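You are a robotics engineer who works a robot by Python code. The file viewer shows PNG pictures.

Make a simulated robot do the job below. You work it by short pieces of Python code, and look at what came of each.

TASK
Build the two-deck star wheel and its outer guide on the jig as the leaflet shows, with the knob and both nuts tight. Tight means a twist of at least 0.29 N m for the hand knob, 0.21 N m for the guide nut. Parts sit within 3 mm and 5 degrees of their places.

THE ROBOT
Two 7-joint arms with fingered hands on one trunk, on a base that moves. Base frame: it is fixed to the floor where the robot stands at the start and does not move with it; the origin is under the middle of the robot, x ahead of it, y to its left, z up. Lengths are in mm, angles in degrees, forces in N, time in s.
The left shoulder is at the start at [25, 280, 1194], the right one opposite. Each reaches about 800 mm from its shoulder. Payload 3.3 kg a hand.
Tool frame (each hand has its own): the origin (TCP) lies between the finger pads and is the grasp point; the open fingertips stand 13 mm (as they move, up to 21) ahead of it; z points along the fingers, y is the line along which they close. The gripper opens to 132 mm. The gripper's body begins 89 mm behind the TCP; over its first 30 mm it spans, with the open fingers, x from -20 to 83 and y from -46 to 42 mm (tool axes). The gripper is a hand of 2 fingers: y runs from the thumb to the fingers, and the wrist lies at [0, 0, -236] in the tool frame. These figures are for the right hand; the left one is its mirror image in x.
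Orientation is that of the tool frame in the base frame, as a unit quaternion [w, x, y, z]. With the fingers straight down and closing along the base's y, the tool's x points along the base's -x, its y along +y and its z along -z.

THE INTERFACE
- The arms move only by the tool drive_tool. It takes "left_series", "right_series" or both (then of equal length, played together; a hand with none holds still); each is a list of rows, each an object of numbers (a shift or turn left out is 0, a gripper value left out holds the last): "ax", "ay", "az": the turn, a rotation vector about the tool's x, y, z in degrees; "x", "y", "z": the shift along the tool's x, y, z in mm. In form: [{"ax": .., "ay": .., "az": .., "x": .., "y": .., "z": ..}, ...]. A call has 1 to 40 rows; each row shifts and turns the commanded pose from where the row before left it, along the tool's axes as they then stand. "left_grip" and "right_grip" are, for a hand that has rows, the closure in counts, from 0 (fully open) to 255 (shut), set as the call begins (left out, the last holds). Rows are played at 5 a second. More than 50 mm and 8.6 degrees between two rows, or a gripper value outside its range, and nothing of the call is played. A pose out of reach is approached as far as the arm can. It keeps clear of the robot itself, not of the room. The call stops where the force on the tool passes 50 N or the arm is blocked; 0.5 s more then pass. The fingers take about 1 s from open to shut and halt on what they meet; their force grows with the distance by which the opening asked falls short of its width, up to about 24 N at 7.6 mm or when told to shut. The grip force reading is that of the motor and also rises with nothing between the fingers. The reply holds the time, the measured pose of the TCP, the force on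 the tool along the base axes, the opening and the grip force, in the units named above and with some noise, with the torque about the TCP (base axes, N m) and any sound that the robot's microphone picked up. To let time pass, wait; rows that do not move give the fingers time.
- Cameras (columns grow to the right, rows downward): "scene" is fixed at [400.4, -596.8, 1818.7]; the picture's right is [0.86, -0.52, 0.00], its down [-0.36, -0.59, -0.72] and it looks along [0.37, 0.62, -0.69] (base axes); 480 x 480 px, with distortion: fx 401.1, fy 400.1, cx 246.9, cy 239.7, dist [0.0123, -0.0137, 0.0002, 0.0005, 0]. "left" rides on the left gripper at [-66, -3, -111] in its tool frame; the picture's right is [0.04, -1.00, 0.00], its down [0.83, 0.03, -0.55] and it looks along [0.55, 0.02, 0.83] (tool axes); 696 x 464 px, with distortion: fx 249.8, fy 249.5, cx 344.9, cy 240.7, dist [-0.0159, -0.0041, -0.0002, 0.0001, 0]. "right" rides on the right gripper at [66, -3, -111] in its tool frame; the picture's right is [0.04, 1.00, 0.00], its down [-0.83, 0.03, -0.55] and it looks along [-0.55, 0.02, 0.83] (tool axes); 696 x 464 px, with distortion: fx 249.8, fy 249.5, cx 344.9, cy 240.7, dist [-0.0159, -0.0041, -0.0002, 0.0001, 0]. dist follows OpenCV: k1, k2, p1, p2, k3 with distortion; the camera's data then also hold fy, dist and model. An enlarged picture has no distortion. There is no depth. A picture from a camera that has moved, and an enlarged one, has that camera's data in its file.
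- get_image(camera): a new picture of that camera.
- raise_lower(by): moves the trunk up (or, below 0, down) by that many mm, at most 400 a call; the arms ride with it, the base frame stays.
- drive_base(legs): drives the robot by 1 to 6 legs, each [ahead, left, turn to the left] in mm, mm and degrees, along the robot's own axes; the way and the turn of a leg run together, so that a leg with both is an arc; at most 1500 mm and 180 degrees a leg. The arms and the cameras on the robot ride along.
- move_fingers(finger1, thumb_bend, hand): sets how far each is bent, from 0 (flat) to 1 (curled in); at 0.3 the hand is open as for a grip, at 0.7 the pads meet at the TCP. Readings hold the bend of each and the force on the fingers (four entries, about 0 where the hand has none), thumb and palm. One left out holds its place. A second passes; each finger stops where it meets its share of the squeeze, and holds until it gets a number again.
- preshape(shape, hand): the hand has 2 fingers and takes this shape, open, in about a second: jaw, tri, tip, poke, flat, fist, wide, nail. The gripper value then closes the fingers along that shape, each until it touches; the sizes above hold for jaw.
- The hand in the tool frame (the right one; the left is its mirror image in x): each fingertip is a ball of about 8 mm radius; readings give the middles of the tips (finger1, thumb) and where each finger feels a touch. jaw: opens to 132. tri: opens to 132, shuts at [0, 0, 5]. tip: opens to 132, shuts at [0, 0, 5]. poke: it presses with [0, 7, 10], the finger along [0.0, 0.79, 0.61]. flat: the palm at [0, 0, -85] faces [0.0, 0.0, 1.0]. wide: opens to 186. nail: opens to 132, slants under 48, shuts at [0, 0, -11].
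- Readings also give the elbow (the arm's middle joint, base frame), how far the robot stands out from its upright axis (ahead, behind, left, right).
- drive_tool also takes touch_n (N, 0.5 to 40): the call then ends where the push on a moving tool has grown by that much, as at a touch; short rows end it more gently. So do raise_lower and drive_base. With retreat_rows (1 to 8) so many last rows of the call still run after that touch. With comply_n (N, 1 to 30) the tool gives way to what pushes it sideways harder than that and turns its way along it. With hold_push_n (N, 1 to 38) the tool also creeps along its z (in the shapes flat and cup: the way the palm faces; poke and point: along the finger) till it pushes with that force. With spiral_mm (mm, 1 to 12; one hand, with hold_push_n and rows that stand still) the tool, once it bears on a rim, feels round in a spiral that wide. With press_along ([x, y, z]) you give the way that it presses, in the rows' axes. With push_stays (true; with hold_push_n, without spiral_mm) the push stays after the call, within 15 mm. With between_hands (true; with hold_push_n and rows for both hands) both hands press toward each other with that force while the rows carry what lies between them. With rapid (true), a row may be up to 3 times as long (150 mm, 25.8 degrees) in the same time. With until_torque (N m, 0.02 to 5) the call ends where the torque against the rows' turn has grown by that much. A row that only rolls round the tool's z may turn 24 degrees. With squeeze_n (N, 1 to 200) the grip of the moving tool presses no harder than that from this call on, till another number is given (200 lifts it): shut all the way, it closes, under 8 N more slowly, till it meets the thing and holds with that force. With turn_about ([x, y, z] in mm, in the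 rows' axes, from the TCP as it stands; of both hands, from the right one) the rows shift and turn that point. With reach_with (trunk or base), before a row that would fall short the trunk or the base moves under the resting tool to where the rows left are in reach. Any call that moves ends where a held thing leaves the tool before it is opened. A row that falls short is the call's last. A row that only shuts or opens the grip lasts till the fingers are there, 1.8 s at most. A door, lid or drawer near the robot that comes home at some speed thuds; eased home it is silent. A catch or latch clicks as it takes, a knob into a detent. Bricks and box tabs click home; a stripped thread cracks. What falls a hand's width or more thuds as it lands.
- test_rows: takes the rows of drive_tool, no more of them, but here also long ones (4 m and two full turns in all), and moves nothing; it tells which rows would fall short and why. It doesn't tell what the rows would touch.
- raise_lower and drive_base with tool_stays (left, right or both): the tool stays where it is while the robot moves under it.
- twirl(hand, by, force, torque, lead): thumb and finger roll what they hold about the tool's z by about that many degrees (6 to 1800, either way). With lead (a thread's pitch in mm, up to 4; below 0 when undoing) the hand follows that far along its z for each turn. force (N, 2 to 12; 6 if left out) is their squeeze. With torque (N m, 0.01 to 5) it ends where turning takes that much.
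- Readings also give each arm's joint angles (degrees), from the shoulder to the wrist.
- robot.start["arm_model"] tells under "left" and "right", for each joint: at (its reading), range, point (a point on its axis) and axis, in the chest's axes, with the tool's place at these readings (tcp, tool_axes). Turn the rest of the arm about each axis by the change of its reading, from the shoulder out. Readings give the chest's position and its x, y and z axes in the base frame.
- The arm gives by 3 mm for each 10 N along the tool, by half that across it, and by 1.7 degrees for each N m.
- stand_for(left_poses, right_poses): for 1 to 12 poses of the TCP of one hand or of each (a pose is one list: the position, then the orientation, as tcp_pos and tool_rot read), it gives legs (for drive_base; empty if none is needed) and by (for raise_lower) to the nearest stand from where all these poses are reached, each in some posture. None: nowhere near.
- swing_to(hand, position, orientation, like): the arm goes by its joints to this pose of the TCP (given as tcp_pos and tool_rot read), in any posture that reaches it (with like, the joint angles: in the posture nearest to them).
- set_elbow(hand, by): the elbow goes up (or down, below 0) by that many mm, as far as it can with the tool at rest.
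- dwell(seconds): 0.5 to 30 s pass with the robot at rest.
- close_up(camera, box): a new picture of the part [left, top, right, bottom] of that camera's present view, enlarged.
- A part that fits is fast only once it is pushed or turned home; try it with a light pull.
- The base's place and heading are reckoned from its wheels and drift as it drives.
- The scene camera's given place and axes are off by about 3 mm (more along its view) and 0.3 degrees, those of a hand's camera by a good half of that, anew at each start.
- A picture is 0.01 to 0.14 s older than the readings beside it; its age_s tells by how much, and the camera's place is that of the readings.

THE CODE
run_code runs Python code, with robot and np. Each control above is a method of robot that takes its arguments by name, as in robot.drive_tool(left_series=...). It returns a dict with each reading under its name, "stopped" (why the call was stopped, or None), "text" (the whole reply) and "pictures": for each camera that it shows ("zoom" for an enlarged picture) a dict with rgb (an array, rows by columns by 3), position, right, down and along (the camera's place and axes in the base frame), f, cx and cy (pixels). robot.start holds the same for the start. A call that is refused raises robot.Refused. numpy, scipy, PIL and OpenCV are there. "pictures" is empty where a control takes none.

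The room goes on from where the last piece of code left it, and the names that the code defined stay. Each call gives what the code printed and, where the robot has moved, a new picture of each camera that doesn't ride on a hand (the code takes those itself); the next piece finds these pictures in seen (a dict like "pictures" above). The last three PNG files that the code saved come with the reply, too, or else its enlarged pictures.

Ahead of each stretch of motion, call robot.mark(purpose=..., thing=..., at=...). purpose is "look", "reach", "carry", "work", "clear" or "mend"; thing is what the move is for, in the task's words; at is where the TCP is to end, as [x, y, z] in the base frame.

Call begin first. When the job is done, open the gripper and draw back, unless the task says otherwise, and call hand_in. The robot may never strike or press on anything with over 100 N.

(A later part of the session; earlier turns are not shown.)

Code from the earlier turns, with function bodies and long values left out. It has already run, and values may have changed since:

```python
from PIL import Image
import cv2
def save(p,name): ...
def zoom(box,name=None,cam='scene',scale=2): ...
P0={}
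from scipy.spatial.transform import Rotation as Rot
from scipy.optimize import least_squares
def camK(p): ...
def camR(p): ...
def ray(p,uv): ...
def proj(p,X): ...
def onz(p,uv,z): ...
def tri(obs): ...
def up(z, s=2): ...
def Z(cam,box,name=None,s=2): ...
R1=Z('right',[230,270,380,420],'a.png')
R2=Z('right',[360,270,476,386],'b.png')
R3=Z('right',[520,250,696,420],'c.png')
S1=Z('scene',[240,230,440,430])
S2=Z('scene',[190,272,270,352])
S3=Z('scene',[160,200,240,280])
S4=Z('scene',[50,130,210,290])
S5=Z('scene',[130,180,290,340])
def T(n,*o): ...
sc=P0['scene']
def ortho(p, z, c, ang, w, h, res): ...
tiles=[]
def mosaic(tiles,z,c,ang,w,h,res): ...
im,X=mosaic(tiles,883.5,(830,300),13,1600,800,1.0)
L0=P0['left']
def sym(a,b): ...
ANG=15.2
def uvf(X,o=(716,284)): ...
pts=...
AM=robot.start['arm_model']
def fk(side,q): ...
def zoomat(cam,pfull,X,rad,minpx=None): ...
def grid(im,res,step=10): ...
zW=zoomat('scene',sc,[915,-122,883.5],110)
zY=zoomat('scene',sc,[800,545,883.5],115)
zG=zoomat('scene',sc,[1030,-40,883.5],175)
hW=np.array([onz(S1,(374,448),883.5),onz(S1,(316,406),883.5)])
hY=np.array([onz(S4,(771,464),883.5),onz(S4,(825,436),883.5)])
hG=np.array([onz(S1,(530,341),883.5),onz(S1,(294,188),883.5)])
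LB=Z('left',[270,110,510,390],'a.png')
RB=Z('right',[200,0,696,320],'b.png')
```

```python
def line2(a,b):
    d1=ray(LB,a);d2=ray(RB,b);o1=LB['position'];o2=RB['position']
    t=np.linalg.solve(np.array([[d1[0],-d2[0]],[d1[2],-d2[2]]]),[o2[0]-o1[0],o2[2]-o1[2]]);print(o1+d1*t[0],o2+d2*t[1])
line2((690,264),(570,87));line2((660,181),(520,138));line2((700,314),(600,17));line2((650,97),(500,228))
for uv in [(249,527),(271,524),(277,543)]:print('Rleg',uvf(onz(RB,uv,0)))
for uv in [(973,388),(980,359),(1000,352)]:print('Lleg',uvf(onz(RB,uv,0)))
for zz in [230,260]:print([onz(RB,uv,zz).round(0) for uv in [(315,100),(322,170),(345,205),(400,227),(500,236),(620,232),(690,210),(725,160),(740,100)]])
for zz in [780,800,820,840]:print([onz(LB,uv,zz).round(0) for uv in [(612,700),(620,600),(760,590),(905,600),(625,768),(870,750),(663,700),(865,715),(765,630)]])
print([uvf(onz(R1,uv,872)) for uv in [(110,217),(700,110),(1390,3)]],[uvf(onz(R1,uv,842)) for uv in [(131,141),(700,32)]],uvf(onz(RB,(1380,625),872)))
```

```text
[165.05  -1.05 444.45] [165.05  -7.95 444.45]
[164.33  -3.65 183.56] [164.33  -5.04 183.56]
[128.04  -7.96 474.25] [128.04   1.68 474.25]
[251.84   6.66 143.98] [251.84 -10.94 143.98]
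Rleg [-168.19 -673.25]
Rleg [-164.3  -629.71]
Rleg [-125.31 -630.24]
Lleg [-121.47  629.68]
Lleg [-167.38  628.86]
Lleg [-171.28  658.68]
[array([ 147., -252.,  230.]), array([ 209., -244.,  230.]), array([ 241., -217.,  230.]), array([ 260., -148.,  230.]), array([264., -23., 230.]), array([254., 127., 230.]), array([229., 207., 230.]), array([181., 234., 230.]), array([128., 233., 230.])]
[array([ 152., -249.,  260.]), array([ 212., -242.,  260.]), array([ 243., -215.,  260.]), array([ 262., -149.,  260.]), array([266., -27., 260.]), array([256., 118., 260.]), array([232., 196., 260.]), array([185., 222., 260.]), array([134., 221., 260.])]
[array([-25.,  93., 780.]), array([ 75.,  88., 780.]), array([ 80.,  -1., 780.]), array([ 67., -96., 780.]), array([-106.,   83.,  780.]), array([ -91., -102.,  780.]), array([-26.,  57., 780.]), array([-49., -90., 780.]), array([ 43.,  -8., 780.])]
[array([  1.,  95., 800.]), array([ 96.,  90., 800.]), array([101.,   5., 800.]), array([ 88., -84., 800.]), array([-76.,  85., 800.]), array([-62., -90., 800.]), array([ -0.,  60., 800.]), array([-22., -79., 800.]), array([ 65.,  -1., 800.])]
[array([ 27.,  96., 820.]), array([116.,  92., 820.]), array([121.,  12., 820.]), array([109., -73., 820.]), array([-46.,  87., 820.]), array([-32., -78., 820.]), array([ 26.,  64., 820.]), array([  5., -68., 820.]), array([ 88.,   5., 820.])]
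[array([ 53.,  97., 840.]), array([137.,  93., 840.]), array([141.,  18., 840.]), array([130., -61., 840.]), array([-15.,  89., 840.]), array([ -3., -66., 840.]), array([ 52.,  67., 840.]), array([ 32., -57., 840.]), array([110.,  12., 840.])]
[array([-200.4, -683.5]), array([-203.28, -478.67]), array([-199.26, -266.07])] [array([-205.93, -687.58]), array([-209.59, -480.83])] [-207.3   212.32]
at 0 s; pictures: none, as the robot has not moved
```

```python
lib = r'''
import numpy as np, cv2
from PIL import Image
from scipy.spatial.transform import Rotation as Rot, Slerp
from scipy.optimize import least_squares
from scipy.ndimage import map_coordinates, gaussian_filter, gaussian_filter1d
ST=dict(robot.start) if 'ST' not in globals() else ST
def upd(r):
    for k,v in r.items():
        if k not in('pictures',): ST[k]=v
    return r
def q2R(q): return Rot.from_quat([q[1],q[2],q[3],q[0]]).as_matrix()
def R2q(R):
    q=Rot.from_matrix(R).as_quat();return [float(q[3]),float(q[0]),float(q[1]),float(q[2])]
def pose(h): return np.array(ST[h+'_tcp_pos'],float),q2R(ST[h+'_tool_rot'])
def Rz(a): return Rot.from_euler('z',a,degrees=True).as_matrix()
def Rdown(h,psi):
    # fingers down, camera toward azimuth psi
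    R0=np.diag([-1.,1,-1])
    return Rz(psi-180 if h=='right' else psi)@R0
def psi_of(h,R):
    x=R[:,0]*(1 if h=='right' else -1);return np.degrees(np.arctan2(x[1],x[0]))
def wrap(a): return (a+180)%360-180
def show(r,hs=('left','right')):
    print('t',r.get('t'),'stopped:',r.get('stopped'))
    for h in hs:
        p,R=pose(h)
        print(h,p,'psi %.2f'%psi_of(h,R),'zaxis',(R[:,2]*57.3)[:2].round(2),'F',ST[h+'_force'],'T',ST[h+'_torque'],'w',ST[h+'_gripper_width'],'gf',ST[h+'_grip_force'],'tips',ST[h+'_fingertips'],'ff',ST[h+'_finger forces'],'q',ST[h+'_joint angles'])
    known=('t:','left_','right_','trunk travel','robot x','stands out','chest ')
    for l in r.get('text','').split('\n'):
        if not l.startswith(known) or (':' in l and l.split(':')[0] not in robot.start): print('  >',l)
def plan(h,wps,v=40.,w=7.5,blend=25.,n=None,start=None,acc=14.):
    # wps: list of (pos,R) ; smooth path, returns list of poses (one a row)
    p0,R0=start or pose(h)
    W=[(p0,R0)]+[(np.array(p,float),R) for p,R in wps]
    P=[p0];Rs=[R0];S=[0.]
    for (a,Ra),(b,Rb) in zip(W[:-1],W[1:]):
        rv=Rot.from_matrix(Rb@Ra.T).as_rotvec()
        L=max(np.linalg.norm(b-a),np.degrees(np.linalg.norm(rv))*v/w,1e-3);m=max(int(L/1.),1)
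        for i in range(1,m+1):
            P.append(a+(b-a)*i/m);Rs.append(Rot.from_rotvec(rv*i/m).as_matrix()@Ra);S.append(S[-1]+L/m)
    P=np.array(P);S=np.array(S);Rs=np.array(Rs)
    if blend>0 and len(W)>2:
        k=int(min(blend,len(P)//2-1))
        if k>1:
            def sm(A):
                E=np.concatenate([2*A[0]-A[k:0:-1],A,2*A[-1]-A[-2:-k-2:-1]]);ker=np.hanning(2*k+3)[1:-1];ker/=ker.sum()
                return np.apply_along_axis(lambda c:np.convolve(c,ker,'valid'),0,E)
            P=sm(P);Rs=sm(Rs)
    L=S[-1]
    vm=min(v,np.sqrt(L*acc));ta=vm/acc;Tt=L/vm+ta
    N=n or max(int(np.ceil(Tt)),1);ts=np.arange(1,N+1)/N*Tt
    s=np.where(ts<ta,.5*acc*ts**2,np.where(ts>Tt-ta,L-.5*acc*(Tt-ts)**2,.5*acc*ta**2+vm*(ts-ta)))
    out=[]
    for x in s:
        i=min(np.searchsorted(S,x),len(S)-1);i=max(i,1);f=np.clip((x-S[i-1])/(S[i]-S[i-1]),0,1)
        M=Rs[i-1]*(1-f)+Rs[i]*f;U,_,Vt=np.linalg.svd(M)
        out.append((P[i-1]*(1-f)+P[i]*f,U@Vt))
    out[-1]=W[-1]
    return out
def torows(h,poses,start=None):
    p,R=start or pose(h);rows=[]
    for q,Q in poses:
        d=R.T@(q-p);rv=np.degrees(Rot.from_matrix(R.T@Q).as_rotvec())
        rows.append(dict(zip(['x','y','z','ax','ay','az'],[round(float(a),3) for a in [*d,*rv]])));p,R=q,Q
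    return rows
def go(left=None,right=None,test=False,quiet=False,v=40.,w=7.5,blend=25.,acc=14.,pad=0,**kw):
    W={h:x for h,x in(('left',left),('right',right)) if x is not None}
    N=max(len(plan(h,x,v,w,blend,acc=acc)) for h,x in W.items())
    A={h+'_series':torows(h,plan(h,x,v,w,blend,n=N,acc=acc))+[dict(x=0)]*pad for h,x in W.items()}
    if test:
        r=robot.test_rows(**A);print(N,'rows;',r['text']);return r
    r=upd(robot.drive_tool(**A,**kw))
    if not quiet: print(N,'rows');show(r,tuple(W))
    return r
def mark(p,t,at): robot.mark(purpose=p,thing=t,at=[float(round(a,1)) for a in at])
# ---- cameras with corrections
CAL={c:np.zeros(6) for c in('scene','left','right')} if 'CAL' not in globals() else CAL
def corr(p,c=None):
    c=CAL[p['cam']] if c is None else c
    R=camR(p);q=dict(p);q['position']=np.array(p['position'])+R.T@c[3:]
    R2=Rot.from_rotvec(np.radians(c[:3])).as_matrix()@R
    q['right'],q['down'],q['along']=R2;return q
def snap(cam):
    p=robot.get_image(camera=cam)['pictures'][cam];p['cam']=cam;return p
def zat(full,X,rad):
    z=zoomat(full['cam'],full,X,rad);z['cam']=full['cam'];return z
def zbox(cam,box):
    z=robot.close_up(camera=cam,box=[float(b) for b in box])['pictures']['zoom'];z['cam']=cam;return z
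def pj(p,X):
    c=(np.asarray(X,float)-p['position'])@camR(p).T
    x=c[...,0]/c[...,2];y=c[...,1]/c[...,2]
    if 'dist' in p:
        D=p['dist'];r2=x*x+y*y;rad=1+D[0]*r2+D[1]*r2*r2
        x,y=x*rad+2*D[2]*x*y+D[3]*(r2+2*x*x),y*rad+D[2]*(r2+2*y*y)+2*D[3]*x*y
    return np.stack([p['f']*x+p['cx'],p.get('fy',p['f'])*y+p['cy']],-1)
'''
open('lib1.py','w').write(lib);exec(lib)
a=[snap('right') for i in range(5)]
print([x['position'] for x in a],[ (x['right']*1000).round(1) for x in a])
def W(u,v,z=0):
    a=np.radians(ANG);return np.array([716+u*np.cos(a)-v*np.sin(a),284+u*np.sin(a)+v*np.cos(a),z])
def PQ(h,u,v,z,psi): return [float(x) for x in W(u,v,z)]+R2q(Rdown(h,psi+ANG))
r=robot.stand_for(left_poses=[PQ('left',-93,264,885,90),PQ('left',0,114,915,90),PQ('left',0,114,1020,90)],right_poses=[PQ('right',-102,-273,935,180),PQ('right',0,0,1085,180),PQ('right',0,0,960,180)]);print(r['text'])
for e in [120,135,144]:
    q=list(AM['left']['at']);q[3]=e;p,R,pts_=fk('left',q);print(e,np.linalg.norm(pts_[5]-pts_[1]))
print(go(right=[(np.array([400,-200,1050.]),Rdown('right',200))],test=True).keys())
```

```text
[array([ 308.8, -169.5, 1213.3]), array([ 308.8, -169.5, 1213.3]), array([ 308.8, -169.5, 1213.3]), array([ 308.8, -169.5, 1213.3]), array([ 308.8, -169.5, 1213.3])] [array([-40. , 999.2,  -0.2]), array([-40. , 999.2,  -0.2]), array([-40. , 999.2,  -0.2]), array([-40. , 999.2,  -0.2]), array([-40. , 999.2,  -0.2])]
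legs: [[300.0, 375.0, 0.0]]
by: 0.0
120 316.54614406517936
135 264.9454148931967
144 232.92682514112337
6 rows; every row is in reach
right fingertips at the last pose, as now bent (base frame): [[373.0, -131.0, 1045.0], [424.0, -270.0, 1045.0]]
dict_keys(['stopped', 'text', 'every row is in reach', 'right fingertips at the last pose, as now bent (base frame)', 'pictures'])
at 0 s; pictures: scene
```

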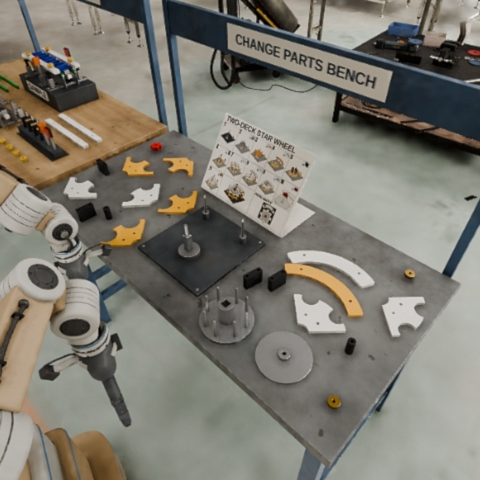

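```python
def leg_to(xy,hd,frm=None):
    x,y,h=frm or ST['robot x, y, heading'];th=np.radians(wrap(hd-h))
    d=(Rz(-h)@np.array([xy[0]-x,xy[1]-y,0]))[:2]
    V=np.eye(2) if abs(th)<1e-6 else np.array([[np.sin(th),-(1-np.cos(th))],[1-np.cos(th),np.sin(th)]])/th
    a=np.linalg.solve(V,d);return [round(float(a[0]),1),round(float(a[1]),1),round(float(np.degrees(th)),2)]
tgt=W(-385,0);leg=leg_to(tgt,ANG);print(tgt,leg)
mark('reach','hub',W(-10,-164,1100))
r=upd(robot.drive_base(legs=[leg]));show(r);print(ST['robot x, y, heading'],ST['chest position'],ST['chest axes'])
F1={c:snap(c) for c in('left','right','scene')}
for c in('left','right'):
    Image.fromarray(up(F1[c])['rgb']).save(c+'.png');p,R=pose(c);print(R.T@(F1[c]['position']-p),(camR(F1[c])@R).round(4))
```

```text
[344.47 183.06   0.  ] [368.0, 134.0, 15.4]
t 3.2 stopped: None
left [ 692.3  406.3 1041.8] psi 15.40 zaxis [-0.1  -0.13] F [0.2, 0.6, -0.2] T [0.02, 0.02, 0.03] w 131.9 gf 0.1 tips [[-0.2, 74.2, 5.1], [-0.4, -75.2, 4.2]] ff [0.0, 0.0, 0.0, 0.0, 0.0, 0.1] q [127.5, 9.2, -108.0, 92.0, -77.2, 34.9, -98.9]
right [ 754.5  126.8 1099. ] psi -164.60 zaxis [-0.1  -0.13] F [-0.6, -0.5, 0.2] T [-0.03, 0.05, 0.01] w 131.9 gf 0.2 tips [[-0.8, 74.3, 5.0], [0.1, -74.4, 4.9]] ff [0.0, 0.0, 0.0, 0.1, 0.0, 0.0] q [135.8, 15.6, -106.9, 94.5, -83.8, 41.8, 74.7]
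[346.5, 185.8, 15.4] [360.3, 187.7, 1193.0] [[0.9637, 0.2653, -0.0312], [-0.2655, 0.9641, -0.0004], [0.03, 0.0086, 0.9995]]
[ -66.1    -1.45 -110.25] [[ 0.04 -1.   -0.  ]
 [ 0.83  0.03 -0.55]
 [ 0.55  0.02  0.83]]
[  66.88   -3.72 -112.04] [[ 0.04  1.   -0.  ]
 [-0.83  0.03 -0.55]
 [-0.55  0.02  0.83]]
at 3 s; pictures: scene, left.png, right.png
```

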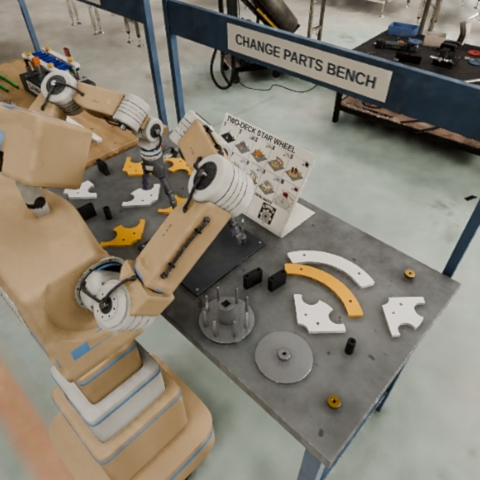

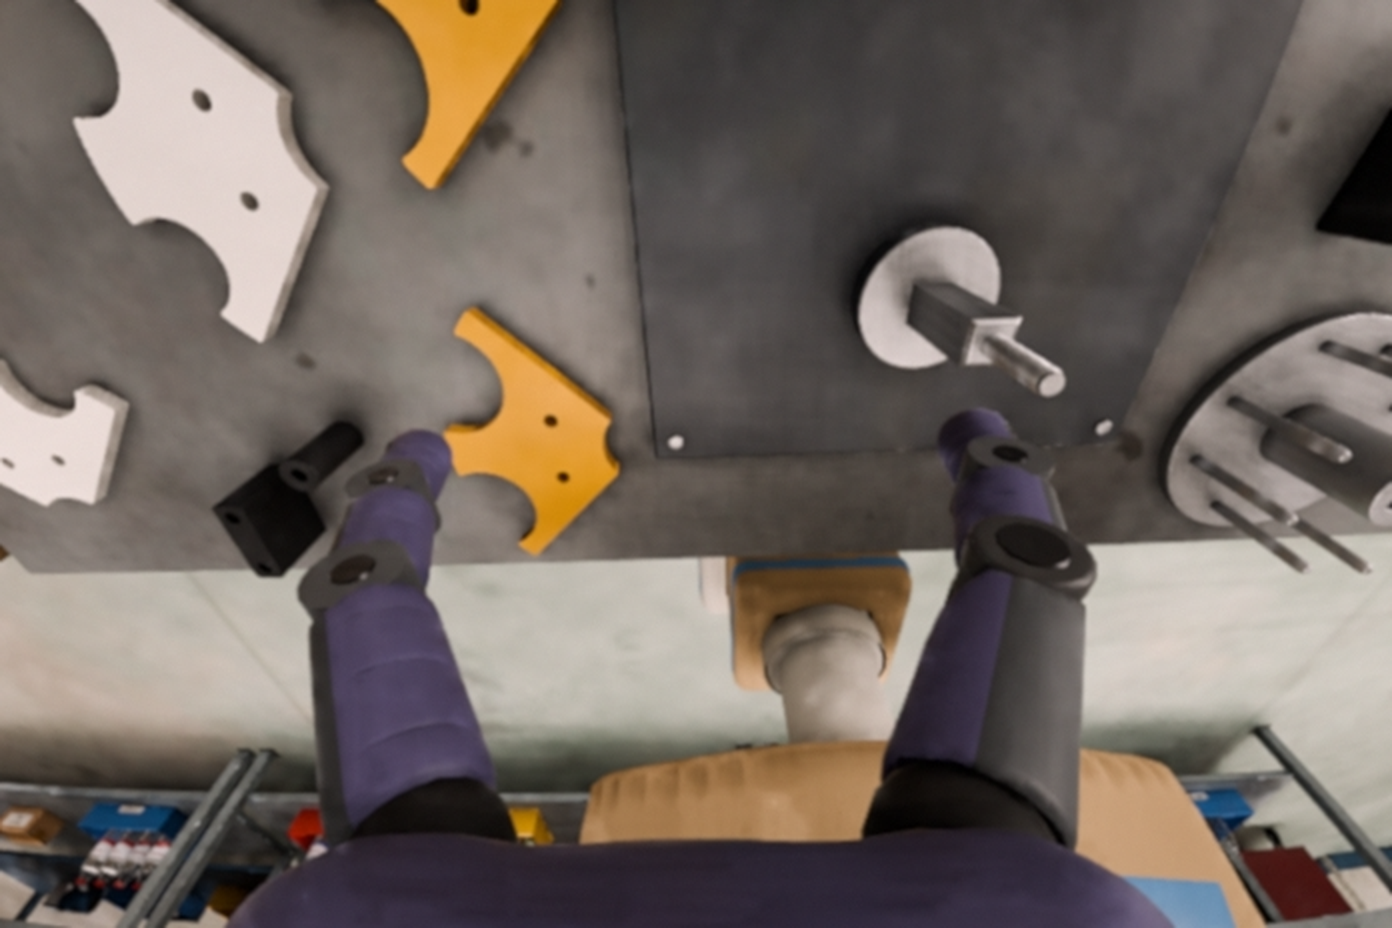

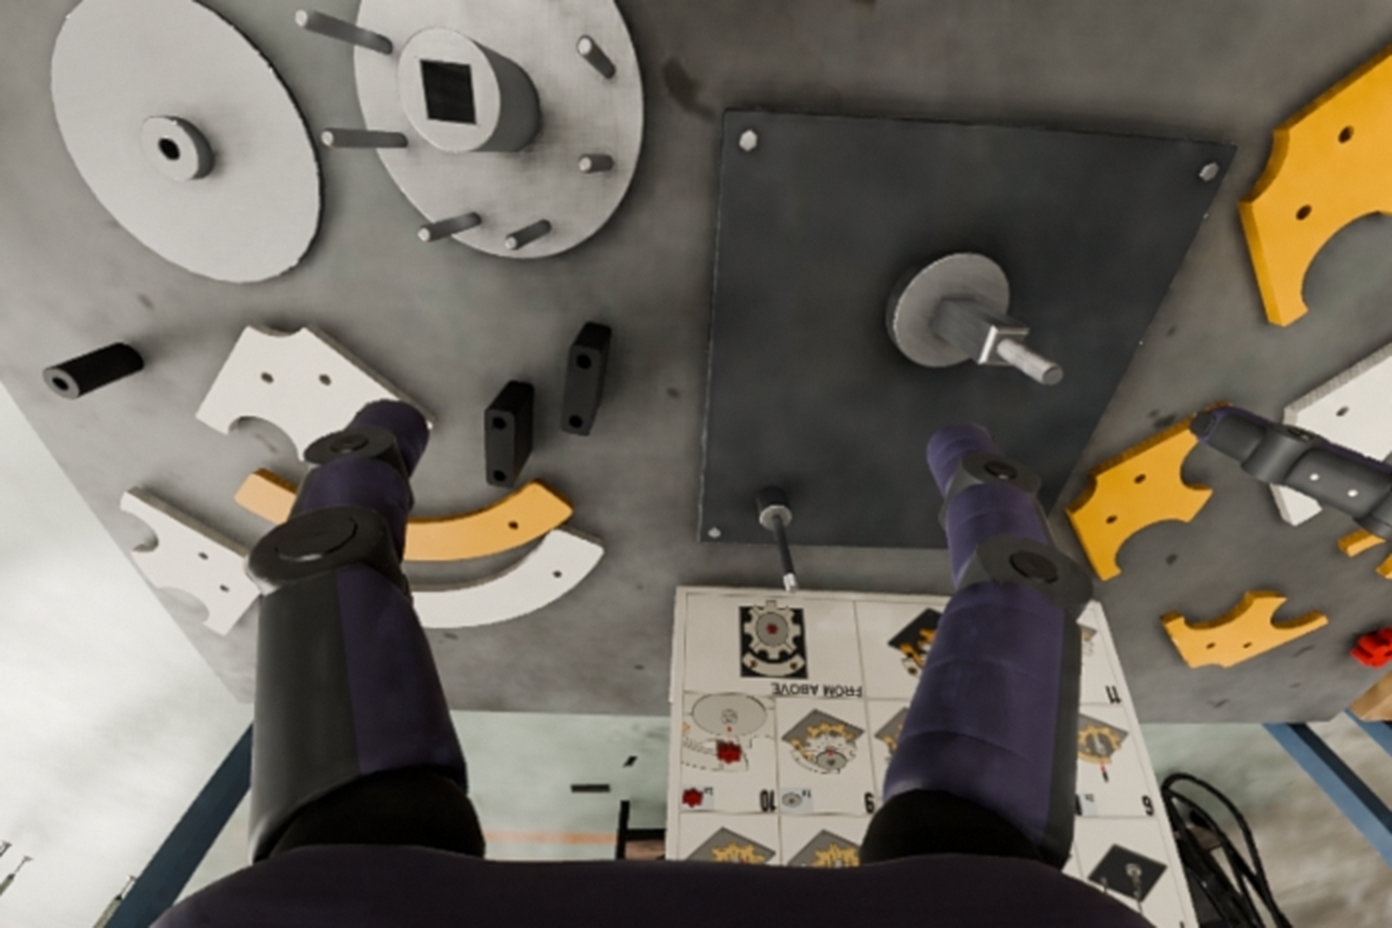

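```python
for i in range(4):
    r=robot.get_image(camera='right');print(r['text'][:200].replace('\n',' | '),r['pictures']['right']['position'])
r=robot.close_up(camera='right',box=[430,110,550,210]);print(r['text'],r['pictures']['zoom']['position'])
def tilesof(cam,boxes):
    return [zbox(cam,b) for b in boxes]
def alltiles(cam):
    if cam=='scene': return tilesof(cam,[[x,y,x+80,y+80] for x in range(40,420,60) for y in range(120,400,60)])
    return tilesof(cam,[[x,y,x+174,y+116] for x in np.linspace(0,522,5) for y in np.linspace(0,310,5)])
T1={c:alltiles(c) for c in('left','right')}
T1['scene']=alltiles('scene')
for t in tiles: t['cam']='scene'
for z in (S1,S2,S3,S4,S5,zW,zY,zG): z['cam']='scene'
for z in (R1,R2,R3): z['cam']='right'
A=zat(F1['left'],W(0,0,945),65);B=zat(F1['right'],W(0,0,945),65)
Image.fromarray(up(A)['rgb']).save('a.png');Image.fromarray(up(B)['rgb']).save('b.png')
```

```text
taken [ 691.2  105.7 1211.2]
taken [ 691.2  105.7 1211.2]
taken [ 691.2  105.7 1211.2]
taken [ 691.2  105.7 1211.2]
4.48 times; it has an f, cx and cy of its own [ 691.2  105.7 1211.2]
at 3 s; pictures: a.png, b.png
```

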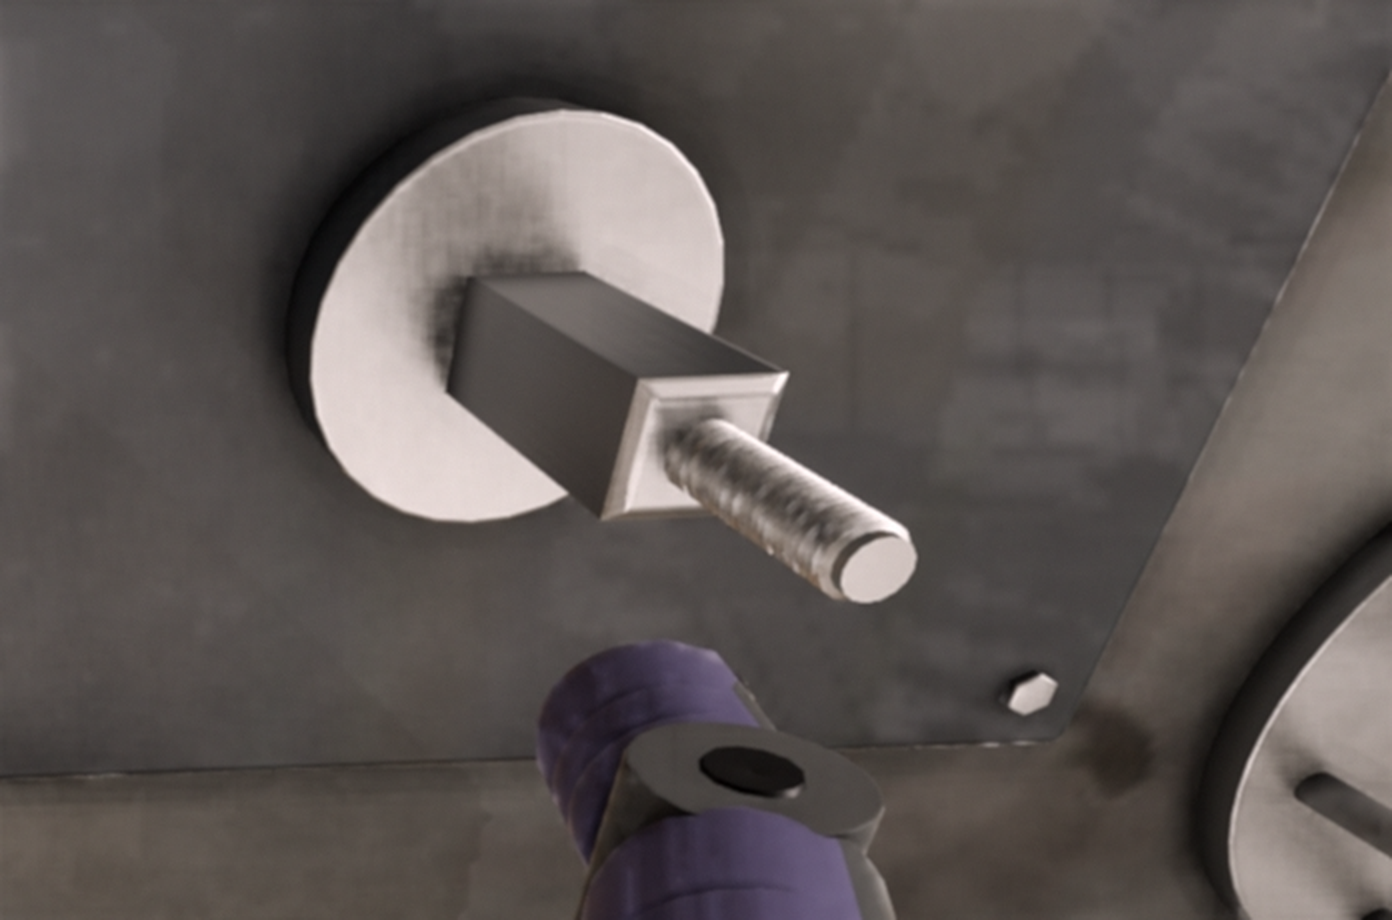

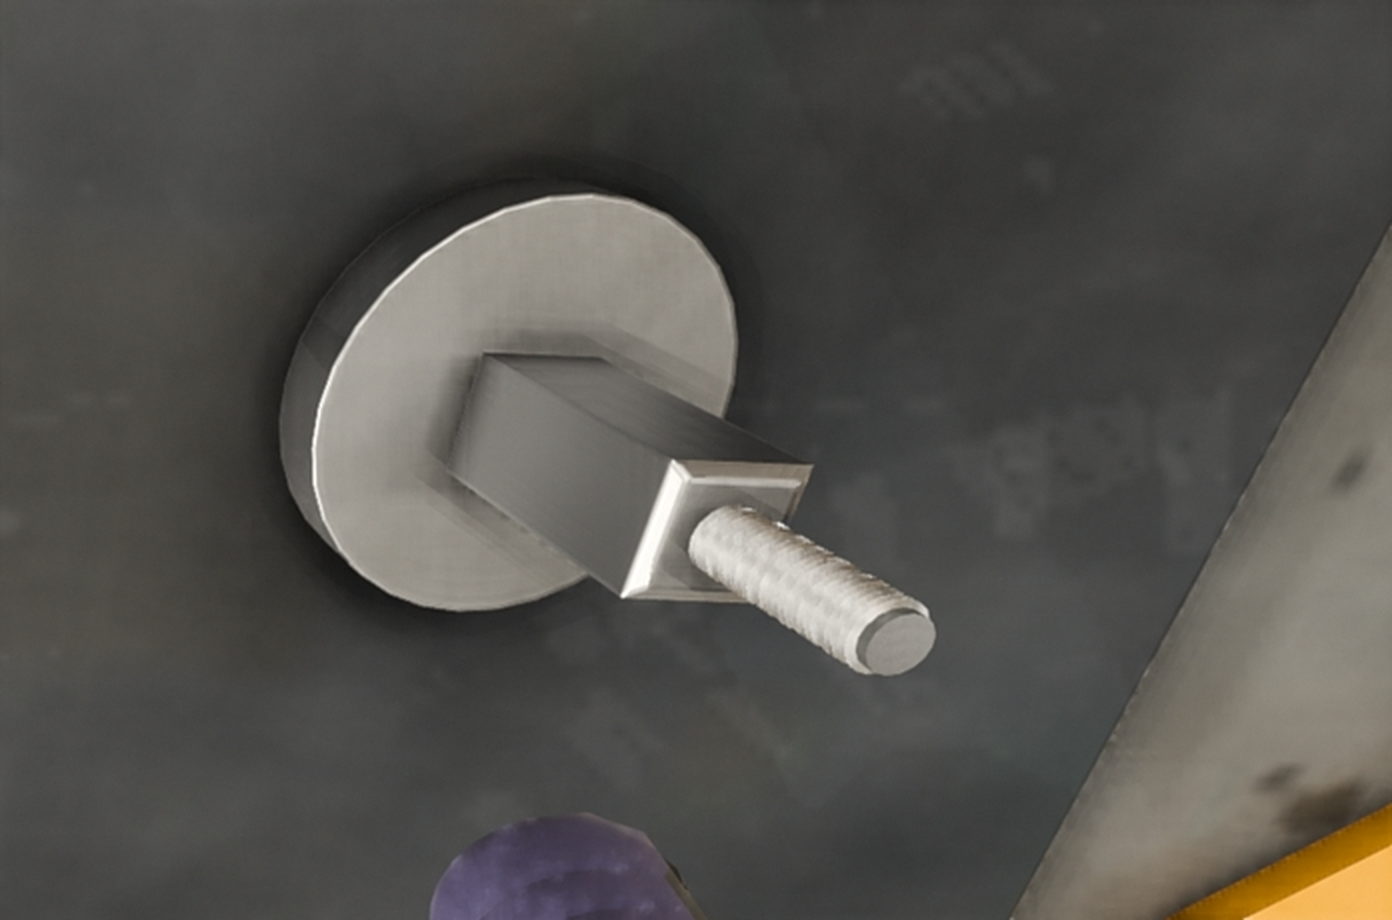

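```python
lib2 = r'''
def arc(c,r,a0,a1,z,sgn,step=2.5,n=None):
    n=n or max(int(abs(np.radians(a1-a0))*r/step),6)
    a=np.radians(a0+(a1-a0)*(np.arange(n)+.5)/n);u=np.c_[np.cos(a),np.sin(a),0*a]
    return np.array([c[0],c[1],z])+r*u,sgn*u
def seg_(a,b,z,nrm,n):
    t=((np.arange(n)+.5)/n)[:,None];P=np.array([*a,z])*(1-t)+np.array([*b,z])*t
    return P,np.tile(np.array([*nrm,0.])/np.linalg.norm(nrm),(n,1))
def cat(L):
    # items (P,N,pol) pol: 1 = top-face colour inside, 0 = any edge, -1 = darker inside, 2 = brighter inside
    return np.vstack([l[0] for l in L]),np.vstack([l[1] for l in L]),np.concatenate([np.full(len(l[0]),l[2]) for l in L])
SH=dict(t=12.,Ro=129.,Ri=28.,hx=58.,hy=21.,hr=4.5,rc=124.,pY=32.5,pW=25.7,gap=0.5,gRo=201.,gY=159.,gW=152.,ghx=156.7,ghy=90.4,
        fR=78.,ft=12.,bR=23.,bh=79.5,sq=10.5,ph=78.5,pr=2.3,cR=33.,cz=26.,sz=132.,sr=4.2,qz=94.,qh=10.,dR=74.,dt=5.,dbR=14.,dbh=19.5,dhr=5.5,
        pbz=38.,pbR=12.,ptz=113.,ptr=2.8,bl=30.,bw=9.,bz=50.5,tR=10.,tz=50.5,nR=15.,nz=17.,nhr=3.6) if 'SH' not in globals() else SH
def m_seg(S,c):
    t=S['t'];rp=S['p'+c];L=[];s2=np.sqrt(.5)
    w=5 if c=='Y' else 8
    L.append((*arc((0,0),S['Ro'],-w,w,t,1,n=10),1));L.append((*arc((0,0),S['Ri'],-35,35,t,-1,n=12),1))
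    for s in(1,-1):
        pc=(S['rc']*np.cos(np.pi/8),s*S['rc']*np.sin(np.pi/8))
        L.append((*arc(pc,rp,s*(180+22.5-82),s*(180+22.5+82),t,-1,n=30),1))
        nr=np.array([-s2,s*s2]);d=np.array([s2,s*s2])
        L.append((*seg_(d*33-nr*S['gap'],d*124-nr*S['gap'],t,nr,28),1))
        L.append((*arc((0,0),S['Ro'],s*(45-w),s*43,t,1,n=5),1))
        L.append((*arc((S['hx'],s*S['hy']),S['hr'],0,360,t,-1,n=24),1))
    return cat(L)
def m_guide(S,c):
    t=S['t'];L=[(*arc((0,0),S['gRo'],-42,42,t,1,n=60),1),(*arc((0,0),S['g'+c],-42,42,t,-1,n=60),1)]
    for s in(1,-1): L.append((*arc((S['ghx'],s*S['ghy']),S['hr'],0,360,t,-1,n=30),1))
    return cat(L)
def pinxy(S):
    return np.array([(Rz(90*k)@[S['hx'],s*S['hy'],0])[:2] for k in range(4) for s in(-1,1)])
def m_hub(S,flange=True,pins=True,boss=True):
    L=[]
    if flange:L.append((*arc((0,0),S['fR'],0,360,S['ft'],1,n=80),2))
    if boss:
        L.append((*arc((0,0),S['bR'],0,360,S['bh'],1,n=48),2))
        for k in range(4):
            R=Rz(90*k)[:2,:2];q=S['sq'];L.append((*seg_(R@[q,-8],R@[q,8],S['bh'],R@[-1,0],10),2))
    if pins:
        for p in pinxy(S): L.append((*arc(p,S['pr'],0,360,S['ph'],1,n=14),2))
    return cat(L)
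def m_jig(S,collar=True,square=True):
    L=[(*arc((0,0),S['sr'],0,360,S['sz'],1,n=30),0)]
    if collar:L.append((*arc((0,0),S['cR'],0,360,S['cz'],1,n=60),2))
    if square:
        for k in range(4):
            R=Rz(90*k)[:2,:2];q=S['qh'];L.append((*seg_(R@[q,-8],R@[q,8],S['qz'],R@[1,0],10),0))
    return cat(L)
def m_posts(S,which=(1,-1),base=True):
    L=[]
    for s in which:
        if base:L.append((*arc((S['ghx'],s*S['ghy']),S['pbR'],0,360,S['pbz'],1,n=30),2))
        L.append((*arc((S['ghx'],s*S['ghy']),S['ptr'],0,360,S['ptz'],1,n=16),0))
    return cat(L)
def m_disc(S): return cat([(*arc((0,0),S['dR'],0,360,S['dt'],1,n=90),2),(*arc((0,0),S['dbR'],0,360,S['dbh'],1,n=30),0),(*arc((0,0),S['dhr'],0,360,S['dbh'],-1,n=30),2)])
def m_block(S):
    z=S['bz'];l=S['bl'];w=S['bw'];L=[]
    for s in(1,-1):
        L.append((*seg_((s*w,-l+5),(s*w,l-5),z,(s,0),20),0));L.append((*seg_((-w+4,s*l),(w-4,s*l),z,(0,s),8),0))
        L.append((*arc((0,s*S['hy']),S['hr'],0,360,z,-1,n=30),2))
    return cat(L)
def m_tube(S): return cat([(*arc((0,0),S['tR'],0,360,S['tz'],1,n=40),0),(*arc((0,0),S['hr'],0,360,S['tz'],-1,n=30),2)])
def m_nut(S): return cat([(*arc((0,0),S['nR'],0,360,S['nz'],1,n=48),0),(*arc((0,0),S['nhr'],0,360,S['nz'],-1,n=24),2)])
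def T6(x):
    # x,y,z,yaw,pitch(about own y),roll(about own x)
    x=list(x)+[0]*(6-len(x));return Rot.from_euler('ZYX',[x[3],x[4],x[5]],degrees=True).as_matrix(),np.array(x[:3],float)
def X6(R,t): return np.r_[t,Rot.from_matrix(R).as_euler('ZYX',degrees=True)]
def smooth_img(p):
    if '_s' not in p: p['_s']=gaussian_filter(p['rgb'].astype(np.float32),(.7,.7,0))
    return p['_s']
def ncoord(p,X):
    c=(X-p['position'])@camR(p).T;return c[...,:2]/c[...,2:3]
def measure(pics,P,N,pol,r,cal=None,minc=4.):
    # returns s (mm along N), weight ; pics share one camera pose
    n=len(P);s_out=np.zeros(n);w_out=np.zeros(n);K=41;ss=np.linspace(-1,1,K)
    cp=[corr(p,cal) for p in pics];best=np.full(n,-1);bs=np.full(n,-1e9)
    for i,p in enumerate(cp):
        H,Wd=p['rgb'].shape[:2];a=pj(p,P-N*r);b=pj(p,P+N*r);z=(P-p['position'])@camR(p)[2]
        m=np.minimum.reduce([a[:,0],a[:,1],Wd-a[:,0],H-a[:,1],b[:,0],b[:,1],Wd-b[:,0],H-b[:,1]])
        sc=np.where((m>4)&(z>20),p['f']+m*.01,-1e9);k=sc>bs;best[k]=i;bs[k]=sc[k]
    prof=np.zeros((n,K,3));px=np.ones(n);rr=np.full(n,float(r))
    for i in np.unique(best[best>=0]):
        k=np.where(best==i)[0];p=cp[i];im=smooth_img(pics[i])
        Tn=np.cross(N[k],[0,0,1.]);a=pj(p,P[k]);dn=pj(p,P[k]+N[k]*.1)-a;dt=pj(p,P[k]+Tn*.1)-a
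        px[k]=np.abs(dn[:,0]*dt[:,1]-dn[:,1]*dt[:,0])/np.linalg.norm(dt,axis=1)*10
        rr[k]=np.maximum(r,3.5/px[k])
        Q=P[k][:,None]+N[k][:,None]*(ss[None]*rr[k][:,None])[...,None]
        acc=0
        for o in(-.4,0,.4):
            uv=pj(p,Q+Tn[:,None]*o);acc=acc+np.stack([map_coordinates(im[...,c],[uv[...,1],uv[...,0]],order=1,mode='nearest') for c in range(3)],-1)
        prof[k]=acc/3
    ok=best>=0
    if not ok.any(): return s_out,w_out,px
    lum=prof[...,0]*.6+prof[...,1]*.4
    purple=((prof[...,2]-prof[...,1])>9)&((prof[...,0]-prof[...,1])>-1)
    ok&=purple.mean(1)<.15
    g=-np.gradient(gaussian_filter1d(lum,.8,axis=1,mode='nearest'),axis=1)/(2*rr/(K-1)*px)[:,None]
    k1=ok&(pol==1)
    top=np.median(prof[k1][:,:6].reshape(-1,3),axis=0) if k1.any() else None
    for j in np.where(ok)[0]:
        e=np.abs(g[j]) if pol[j]==0 else (g[j] if pol[j]>0 else -g[j])
        pk=[i for i in range(2,K-2) if e[i]>=e[i-1] and e[i]>e[i+1] and e[i]>minc*.25]
        if not pk: continue
        d=max(int(round(3/(2*rr[j]/(K-1)*px[j]))),1)
        sc=[]
        for i in pk:
            q=e[i]**.7*np.exp(-.5*(ss[i]/.8)**2)
            if pol[j]==1:q*=np.exp(-.5*(np.linalg.norm(prof[j,max(i-d,0)]-top)/30)**2)
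            sc.append(q)
        i=pk[int(np.argmax(sc))]
        if pol[j]==1 and np.linalg.norm(prof[j,max(i-d,0)]-top)>70: continue
        den=e[i-1]-2*e[i]+e[i+1];f=.5*(e[i-1]-e[i+1])/den if den<0 else 0
        s_out[j]=(ss[i]+f*2/(K-1))*rr[j];w_out[j]=min(e[i]/minc,1.)
    return s_out,w_out,px
def obs_of(pics,model,x,r,cal=None,minc=4.):
    P,N,pol=model;R,t=T6(x);Pw=P@R.T+t;Nw=N@R.T
    s,w,px=measure(pics,Pw,Nw,pol,r,cal,minc);k=np.where(w>0)[0];p=corr(pics[0],cal)
    Q=Pw[k]+Nw[k]*s[k,None];m=ncoord(p,Q);tn=ncoord(p,Q+np.cross(Nw[k],R[:,2])*.1)-m;tn/=np.linalg.norm(tn,axis=1)[:,None]+1e-12
    return dict(k=k,m=m,n=np.c_[-tn[:,1],tn[:,0]],w=w[k],Q=Q,d=np.linalg.norm(Q-p['position'],axis=1))
def resid(o,p,P,x):
    R,t=T6(x);return ((ncoord(p,P[o['k']]@R.T+t)-o['m'])*o['n']).sum(1)*o['d']*o['w']
def fit(views,model,x0,free=(0,1,3),rs=(5,3,1.5,.8,.6),prior=None,minc=4.,say=True):
    if isinstance(views[0],dict): views=[views]
    x=np.r_[np.array(x0,float),np.zeros(6-len(x0))];free=list(free);xi=x.copy()
    for r in rs:
        O=[obs_of(v,model,x,r,None,minc) for v in views];cp=[corr(v[0]) for v in views]
        def f(y):
            z=x.copy();z[free]=y;e=np.concatenate([resid(o,p,model[0],z) for o,p in zip(O,cp)])
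            if prior:e=np.r_[e,[(z[i]-xi[i])/sg*.1 for i,sg in prior.items()]]
            return e
        s=least_squares(f,x[free],loss='cauchy',f_scale=max(r/6,.08));x[free]=s.x
    e=np.abs(s.fun)
    if say:print('fit',x,'n %d/%d inl %d med %.3f'%(len(e),len(model[0])*len(views),(e<.25).sum(),np.median(e)))
    return x,O
def draw(pic,items,name,s=2,crop=None):
    p=up(corr(pic),s);im=p['rgb'].copy();allp=[]
    for it in items:
        model,x=it[:2];R,t=T6(x);Pw=model[0]@R.T+t
        if len(it)>2 and it[2] is not None:
            for q in pj(p,it[2]['Q']):cv2.circle(im,(int(q[0]*8),int(q[1]*8)),12,(0,255,0),-1,cv2.LINE_AA,3)
        for q in pj(p,Pw):
            if abs(q).max()<1e4:cv2.circle(im,(int(q[0]*8),int(q[1]*8)),8,(255,0,0),-1,cv2.LINE_AA,3);allp.append(q)
    if crop:
        a=np.array(allp);lo=np.maximum(a.min(0)-crop,0).astype(int);hi=(a.max(0)+crop).astype(int);im=im[lo[1]:hi[1],lo[0]:hi[0]]
    if name:Image.fromarray(im).save(name)
    return im
'''
open('lib2.py','w').write(lib2);exec(lib2)
def segpose(h1,h2,tooth):
    # from two hole centres and a point on the tooth side
    m=(h1+h2)/2;d=h2-h1;n=np.array([-d[1],d[0],0]);n/=np.linalg.norm(n)
    if n@(tooth-m)<0:n=-n
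    return m,n
def mp(j,i): return X[i,j]
OB={}
for k,(a,b,c) in dict(Y1=((580,595),(581,636),(520,618)),Y2=((574,356),(574,398),(510,378)),Y3=((213,380),(256,378),(240,320)),Y4=((327,204),(369,201),(355,270)),
    W1=((1209,433),(1251,431),(1229,370)),W2=((1376,207),(1378,249),(1440,230)),W3=((441,428),(445,470),(380,455)),W4=((188,625),(230,622),(212,560)),
    GY=((1087,309),(1268,302),(1180,270)),GW=((1053,254),(1223,193),(1130,190))).items():
    m,n=segpose(mp(*a),mp(*b),mp(*c));o=m-n*(SH['ghx'] if k[0]=='G' else SH['hx'])
    OB[k]=np.array([o[0],o[1],871.5,np.degrees(np.arctan2(n[1],n[0])),0,0])
def MOD(k,S=None):
    S=S or SH
    if k[0] in 'YW':return m_seg(S,k[0])
    if k[0]=='G':return m_guide(S,k[1])
    return dict(h=m_hub,j=m_jig,p=m_posts,d=m_disc,B=m_block,T=m_tube,N=m_nut)[k[0]](S)
V={'s0':tiles+[S2,S3,zW,zY,zG],'s1':T1['scene'],'r0':[R1,R2,R3],'r1':T1['right']+[B],'l1':T1['left']+[A]}
FIT={}
for v,ks in dict(s0='Y1 Y2 Y3 Y4 W1 W2 W3 W4 GY GW',r0='W1 GY Y2 W3 Y4',r1='Y1 Y2 Y4 W1 W2 GY GW',l1='Y1 W3 W4 Y2').items():
    for k in ks.split():
        print(v,k,end=' ');FIT[v,k]=fit(V[v],MOD(k),OB[k],rs=(12,8,5,3,1.5,.8))
```

```text
s0 Y1 fit [586.71 410.15 871.5  105.59   0.     0.  ] n 183/196 inl 99 med 0.217
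s0 Y2 fit [813.86 468.56 871.5  101.98   0.     0.  ] n 196/196 inl 141 med 0.144
s0 Y3 fit [667.75 840.57 871.5   15.56   0.     0.  ] n 196/196 inl 72 med 0.358
s0 Y4 fit [ 975.98  802.2   871.5  -163.02    0.      0.  ] n 196/196 inl 71 med 0.397
s0 W1 fit [ 840.24 -140.49  871.5    15.01    0.      0.  ] n 196/196 inl 160 med 0.100
s0 W2 fit [1111.78 -167.32  871.5   -74.58    0.      0.  ] n 196/196 inl 117 med 0.206
s0 W3 fit [720.11 581.97 871.5  108.25   0.     0.  ] n 196/196 inl 91 med 0.279
s0 W4 fit [424.04 810.17 871.5   16.02   0.     0.  ] n 196/196 inl 60 med 0.415
s0 GY fit [855.94 -87.75 871.5   15.24   0.     0.  ] n 180/180 inl 154 med 0.082
s0 GW fit [946.37 -74.8  871.5   32.85   0.     0.  ] n 180/180 inl 135 med 0.122
r0 W1 fit [ 834.72 -146.43  871.5    14.91    0.      0.  ] n 196/196 inl 101 med 0.241
r0 GY fit [849.09 -95.32 871.5   15.53   0.     0.  ] n 157/180 inl 102 med 0.131
r0 Y2 fit [809.62 451.32 871.5  101.94   0.     0.  ] n 194/196 inl 96 med 0.253
r0 W3 fit [730.   588.3  871.5  108.03   0.     0.  ] n 29/196 inl 22 med 0.101
r0 Y4 fit [ 975.04  787.06  871.5  -163.46    0.      0.  ] n 78/196 inl 38 med 0.260
r1 Y1 fit [596.24 401.8  871.5  105.74   0.     0.  ] n 124/196 inl 29 med 0.784
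r1 Y2 fit [817.93 458.59 871.5  102.32   0.     0.  ] n 166/196 inl 42 med 0.631
r1 Y4 fit [ 976.86  783.72  871.5  -162.91    0.      0.  ] n 191/196 inl 63 med 0.550
r1 W1 fit [ 843.62 -132.21  871.5    15.11    0.      0.  ] n 137/196 inl 45 med 0.722
r1 W2 fit [1110.77 -158.25  871.5   -74.98    0.      0.  ] n 191/196 inl 39 med 0.580
r1 GY fit [855.34 -83.26 871.5   14.45   0.     0.  ] n 95/180 inl 40 med 0.320
r1 GW fit [944.42 -72.1  871.5   32.23   0.     0.  ] n 117/180 inl 47 med 0.384
l1 Y1 fit [601.35 414.17 871.5  105.41   0.     0.  ] n 100/196 inl 62 med 0.043
l1 W3 fit [727.17 574.12 871.5  106.96   0.     0.  ] n 56/196 inl 23 med 0.347
l1 W4 fit [422.5  804.53 871.5   16.35   0.     0.  ] n 26/196 inl 23 med 0.042
l1 Y2 fit [821.97 467.53 871.5  102.07   0.     0.  ] n 48/196 inl 31 med 0.030
at 3 s; pictures: none, as the robot has not moved
```

```python
for (v,k),(x,O) in list(FIT.items()):
    print(v,k,end=' ');FIT[v,k]=fit(V[v],MOD(k),x,free=(0,1,2,3),rs=(4,3,1.5,.8,.8))
a=draw(zW,[(MOD('W1'),FIT['s0','W1'][0],FIT['s0','W1'][1][0])],'a.png')
f=F1['right'];draw(f,[(MOD(k),x,O[0]) for (v,k),(x,O) in FIT.items() if v=='r1'],'b.png')
f=F1['left'];draw(f,[(MOD(k),x,O[0]) for (v,k),(x,O) in FIT.items() if v=='l1'],'c.png');
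```

```text
s0 Y1 fit [585.84 403.83 877.06 105.66   0.     0.  ] n 183/196 inl 113 med 0.168
s0 Y2 fit [812.48 464.28 875.13 102.08   0.     0.  ] n 196/196 inl 157 med 0.101
s0 Y3 fit [664.28 825.46 881.63  15.21   0.     0.  ] n 196/196 inl 97 med 0.255
s0 Y4 fit [ 970.31  784.79  882.45 -163.55    0.      0.  ] n 196/196 inl 109 med 0.177
s0 W1 fit [ 839.64 -141.03  872.61   15.      0.      0.  ] n 196/196 inl 158 med 0.098
s0 W2 fit [1109.06 -168.69  874.9   -74.54    0.      0.  ] n 196/196 inl 132 med 0.156
s0 W3 fit [716.74 570.57 880.33 107.98   0.     0.  ] n 196/196 inl 122 med 0.172
s0 W4 fit [423.01 795.93 880.97  15.89   0.     0.  ] n 196/196 inl 105 med 0.235
s0 GY fit [856.02 -87.68 871.38  15.24   0.     0.  ] n 180/180 inl 153 med 0.084
s0 GW fit [945.86 -75.23 872.17  32.85   0.     0.  ] n 180/180 inl 130 med 0.102
r0 W1 fit [ 839.84 -146.02  868.68   14.96    0.      0.  ] n 196/196 inl 150 med 0.086
r0 GY fit [857.03 -94.25 867.9   15.31   0.     0.  ] n 170/180 inl 116 med 0.174
r0 Y2 fit [814.65 457.64 868.36 102.01   0.     0.  ] n 196/196 inl 137 med 0.178
r0 W3 fit [704.95 543.22 891.19 108.     0.     0.  ] n 30/196 inl 20 med 0.079
r0 Y4 fit [ 976.77  787.48  868.3  -163.47    0.      0.  ] n 196/196 inl 93 med 0.280
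r1 Y1 fit [593.94 410.58 863.03 105.53   0.     0.  ] n 162/196 inl 112 med 0.114
r1 Y2 fit [820.86 467.91 863.95 102.01   0.     0.  ] n 172/196 inl 140 med 0.123
r1 Y4 fit [ 982.01  797.73  864.48 -163.32    0.      0.  ] n 196/196 inl 144 med 0.137
r1 W1 fit [ 848.19 -138.35  863.87   15.13    0.      0.  ] n 143/196 inl 112 med 0.063
r1 W2 fit [1119.61 -164.73  864.42  -74.76    0.      0.  ] n 196/196 inl 147 med 0.128
r1 GY fit [853.39 -82.56 873.28  14.27   0.     0.  ] n 102/180 inl 44 med 0.343
r1 GW fit [955.13 -74.1  863.28  33.     0.     0.  ] n 120/180 inl 113 med 0.066
l1 Y1 fit [594.03 413.84 858.42 105.5    0.     0.  ] n 188/196 inl 172 med 0.088
l1 W3 fit [726.87 584.96 857.85 108.25   0.     0.  ] n 180/196 inl 151 med 0.086
l1 W4 fit [414.15 814.51 864.25  16.34   0.     0.  ] n 27/196 inl 23 med 0.051
l1 Y2 fit [821.09 472.17 858.86 102.04   0.     0.  ] n 78/196 inl 72 med 0.053
at 3 s; pictures: a.png, b.png, c.png
```

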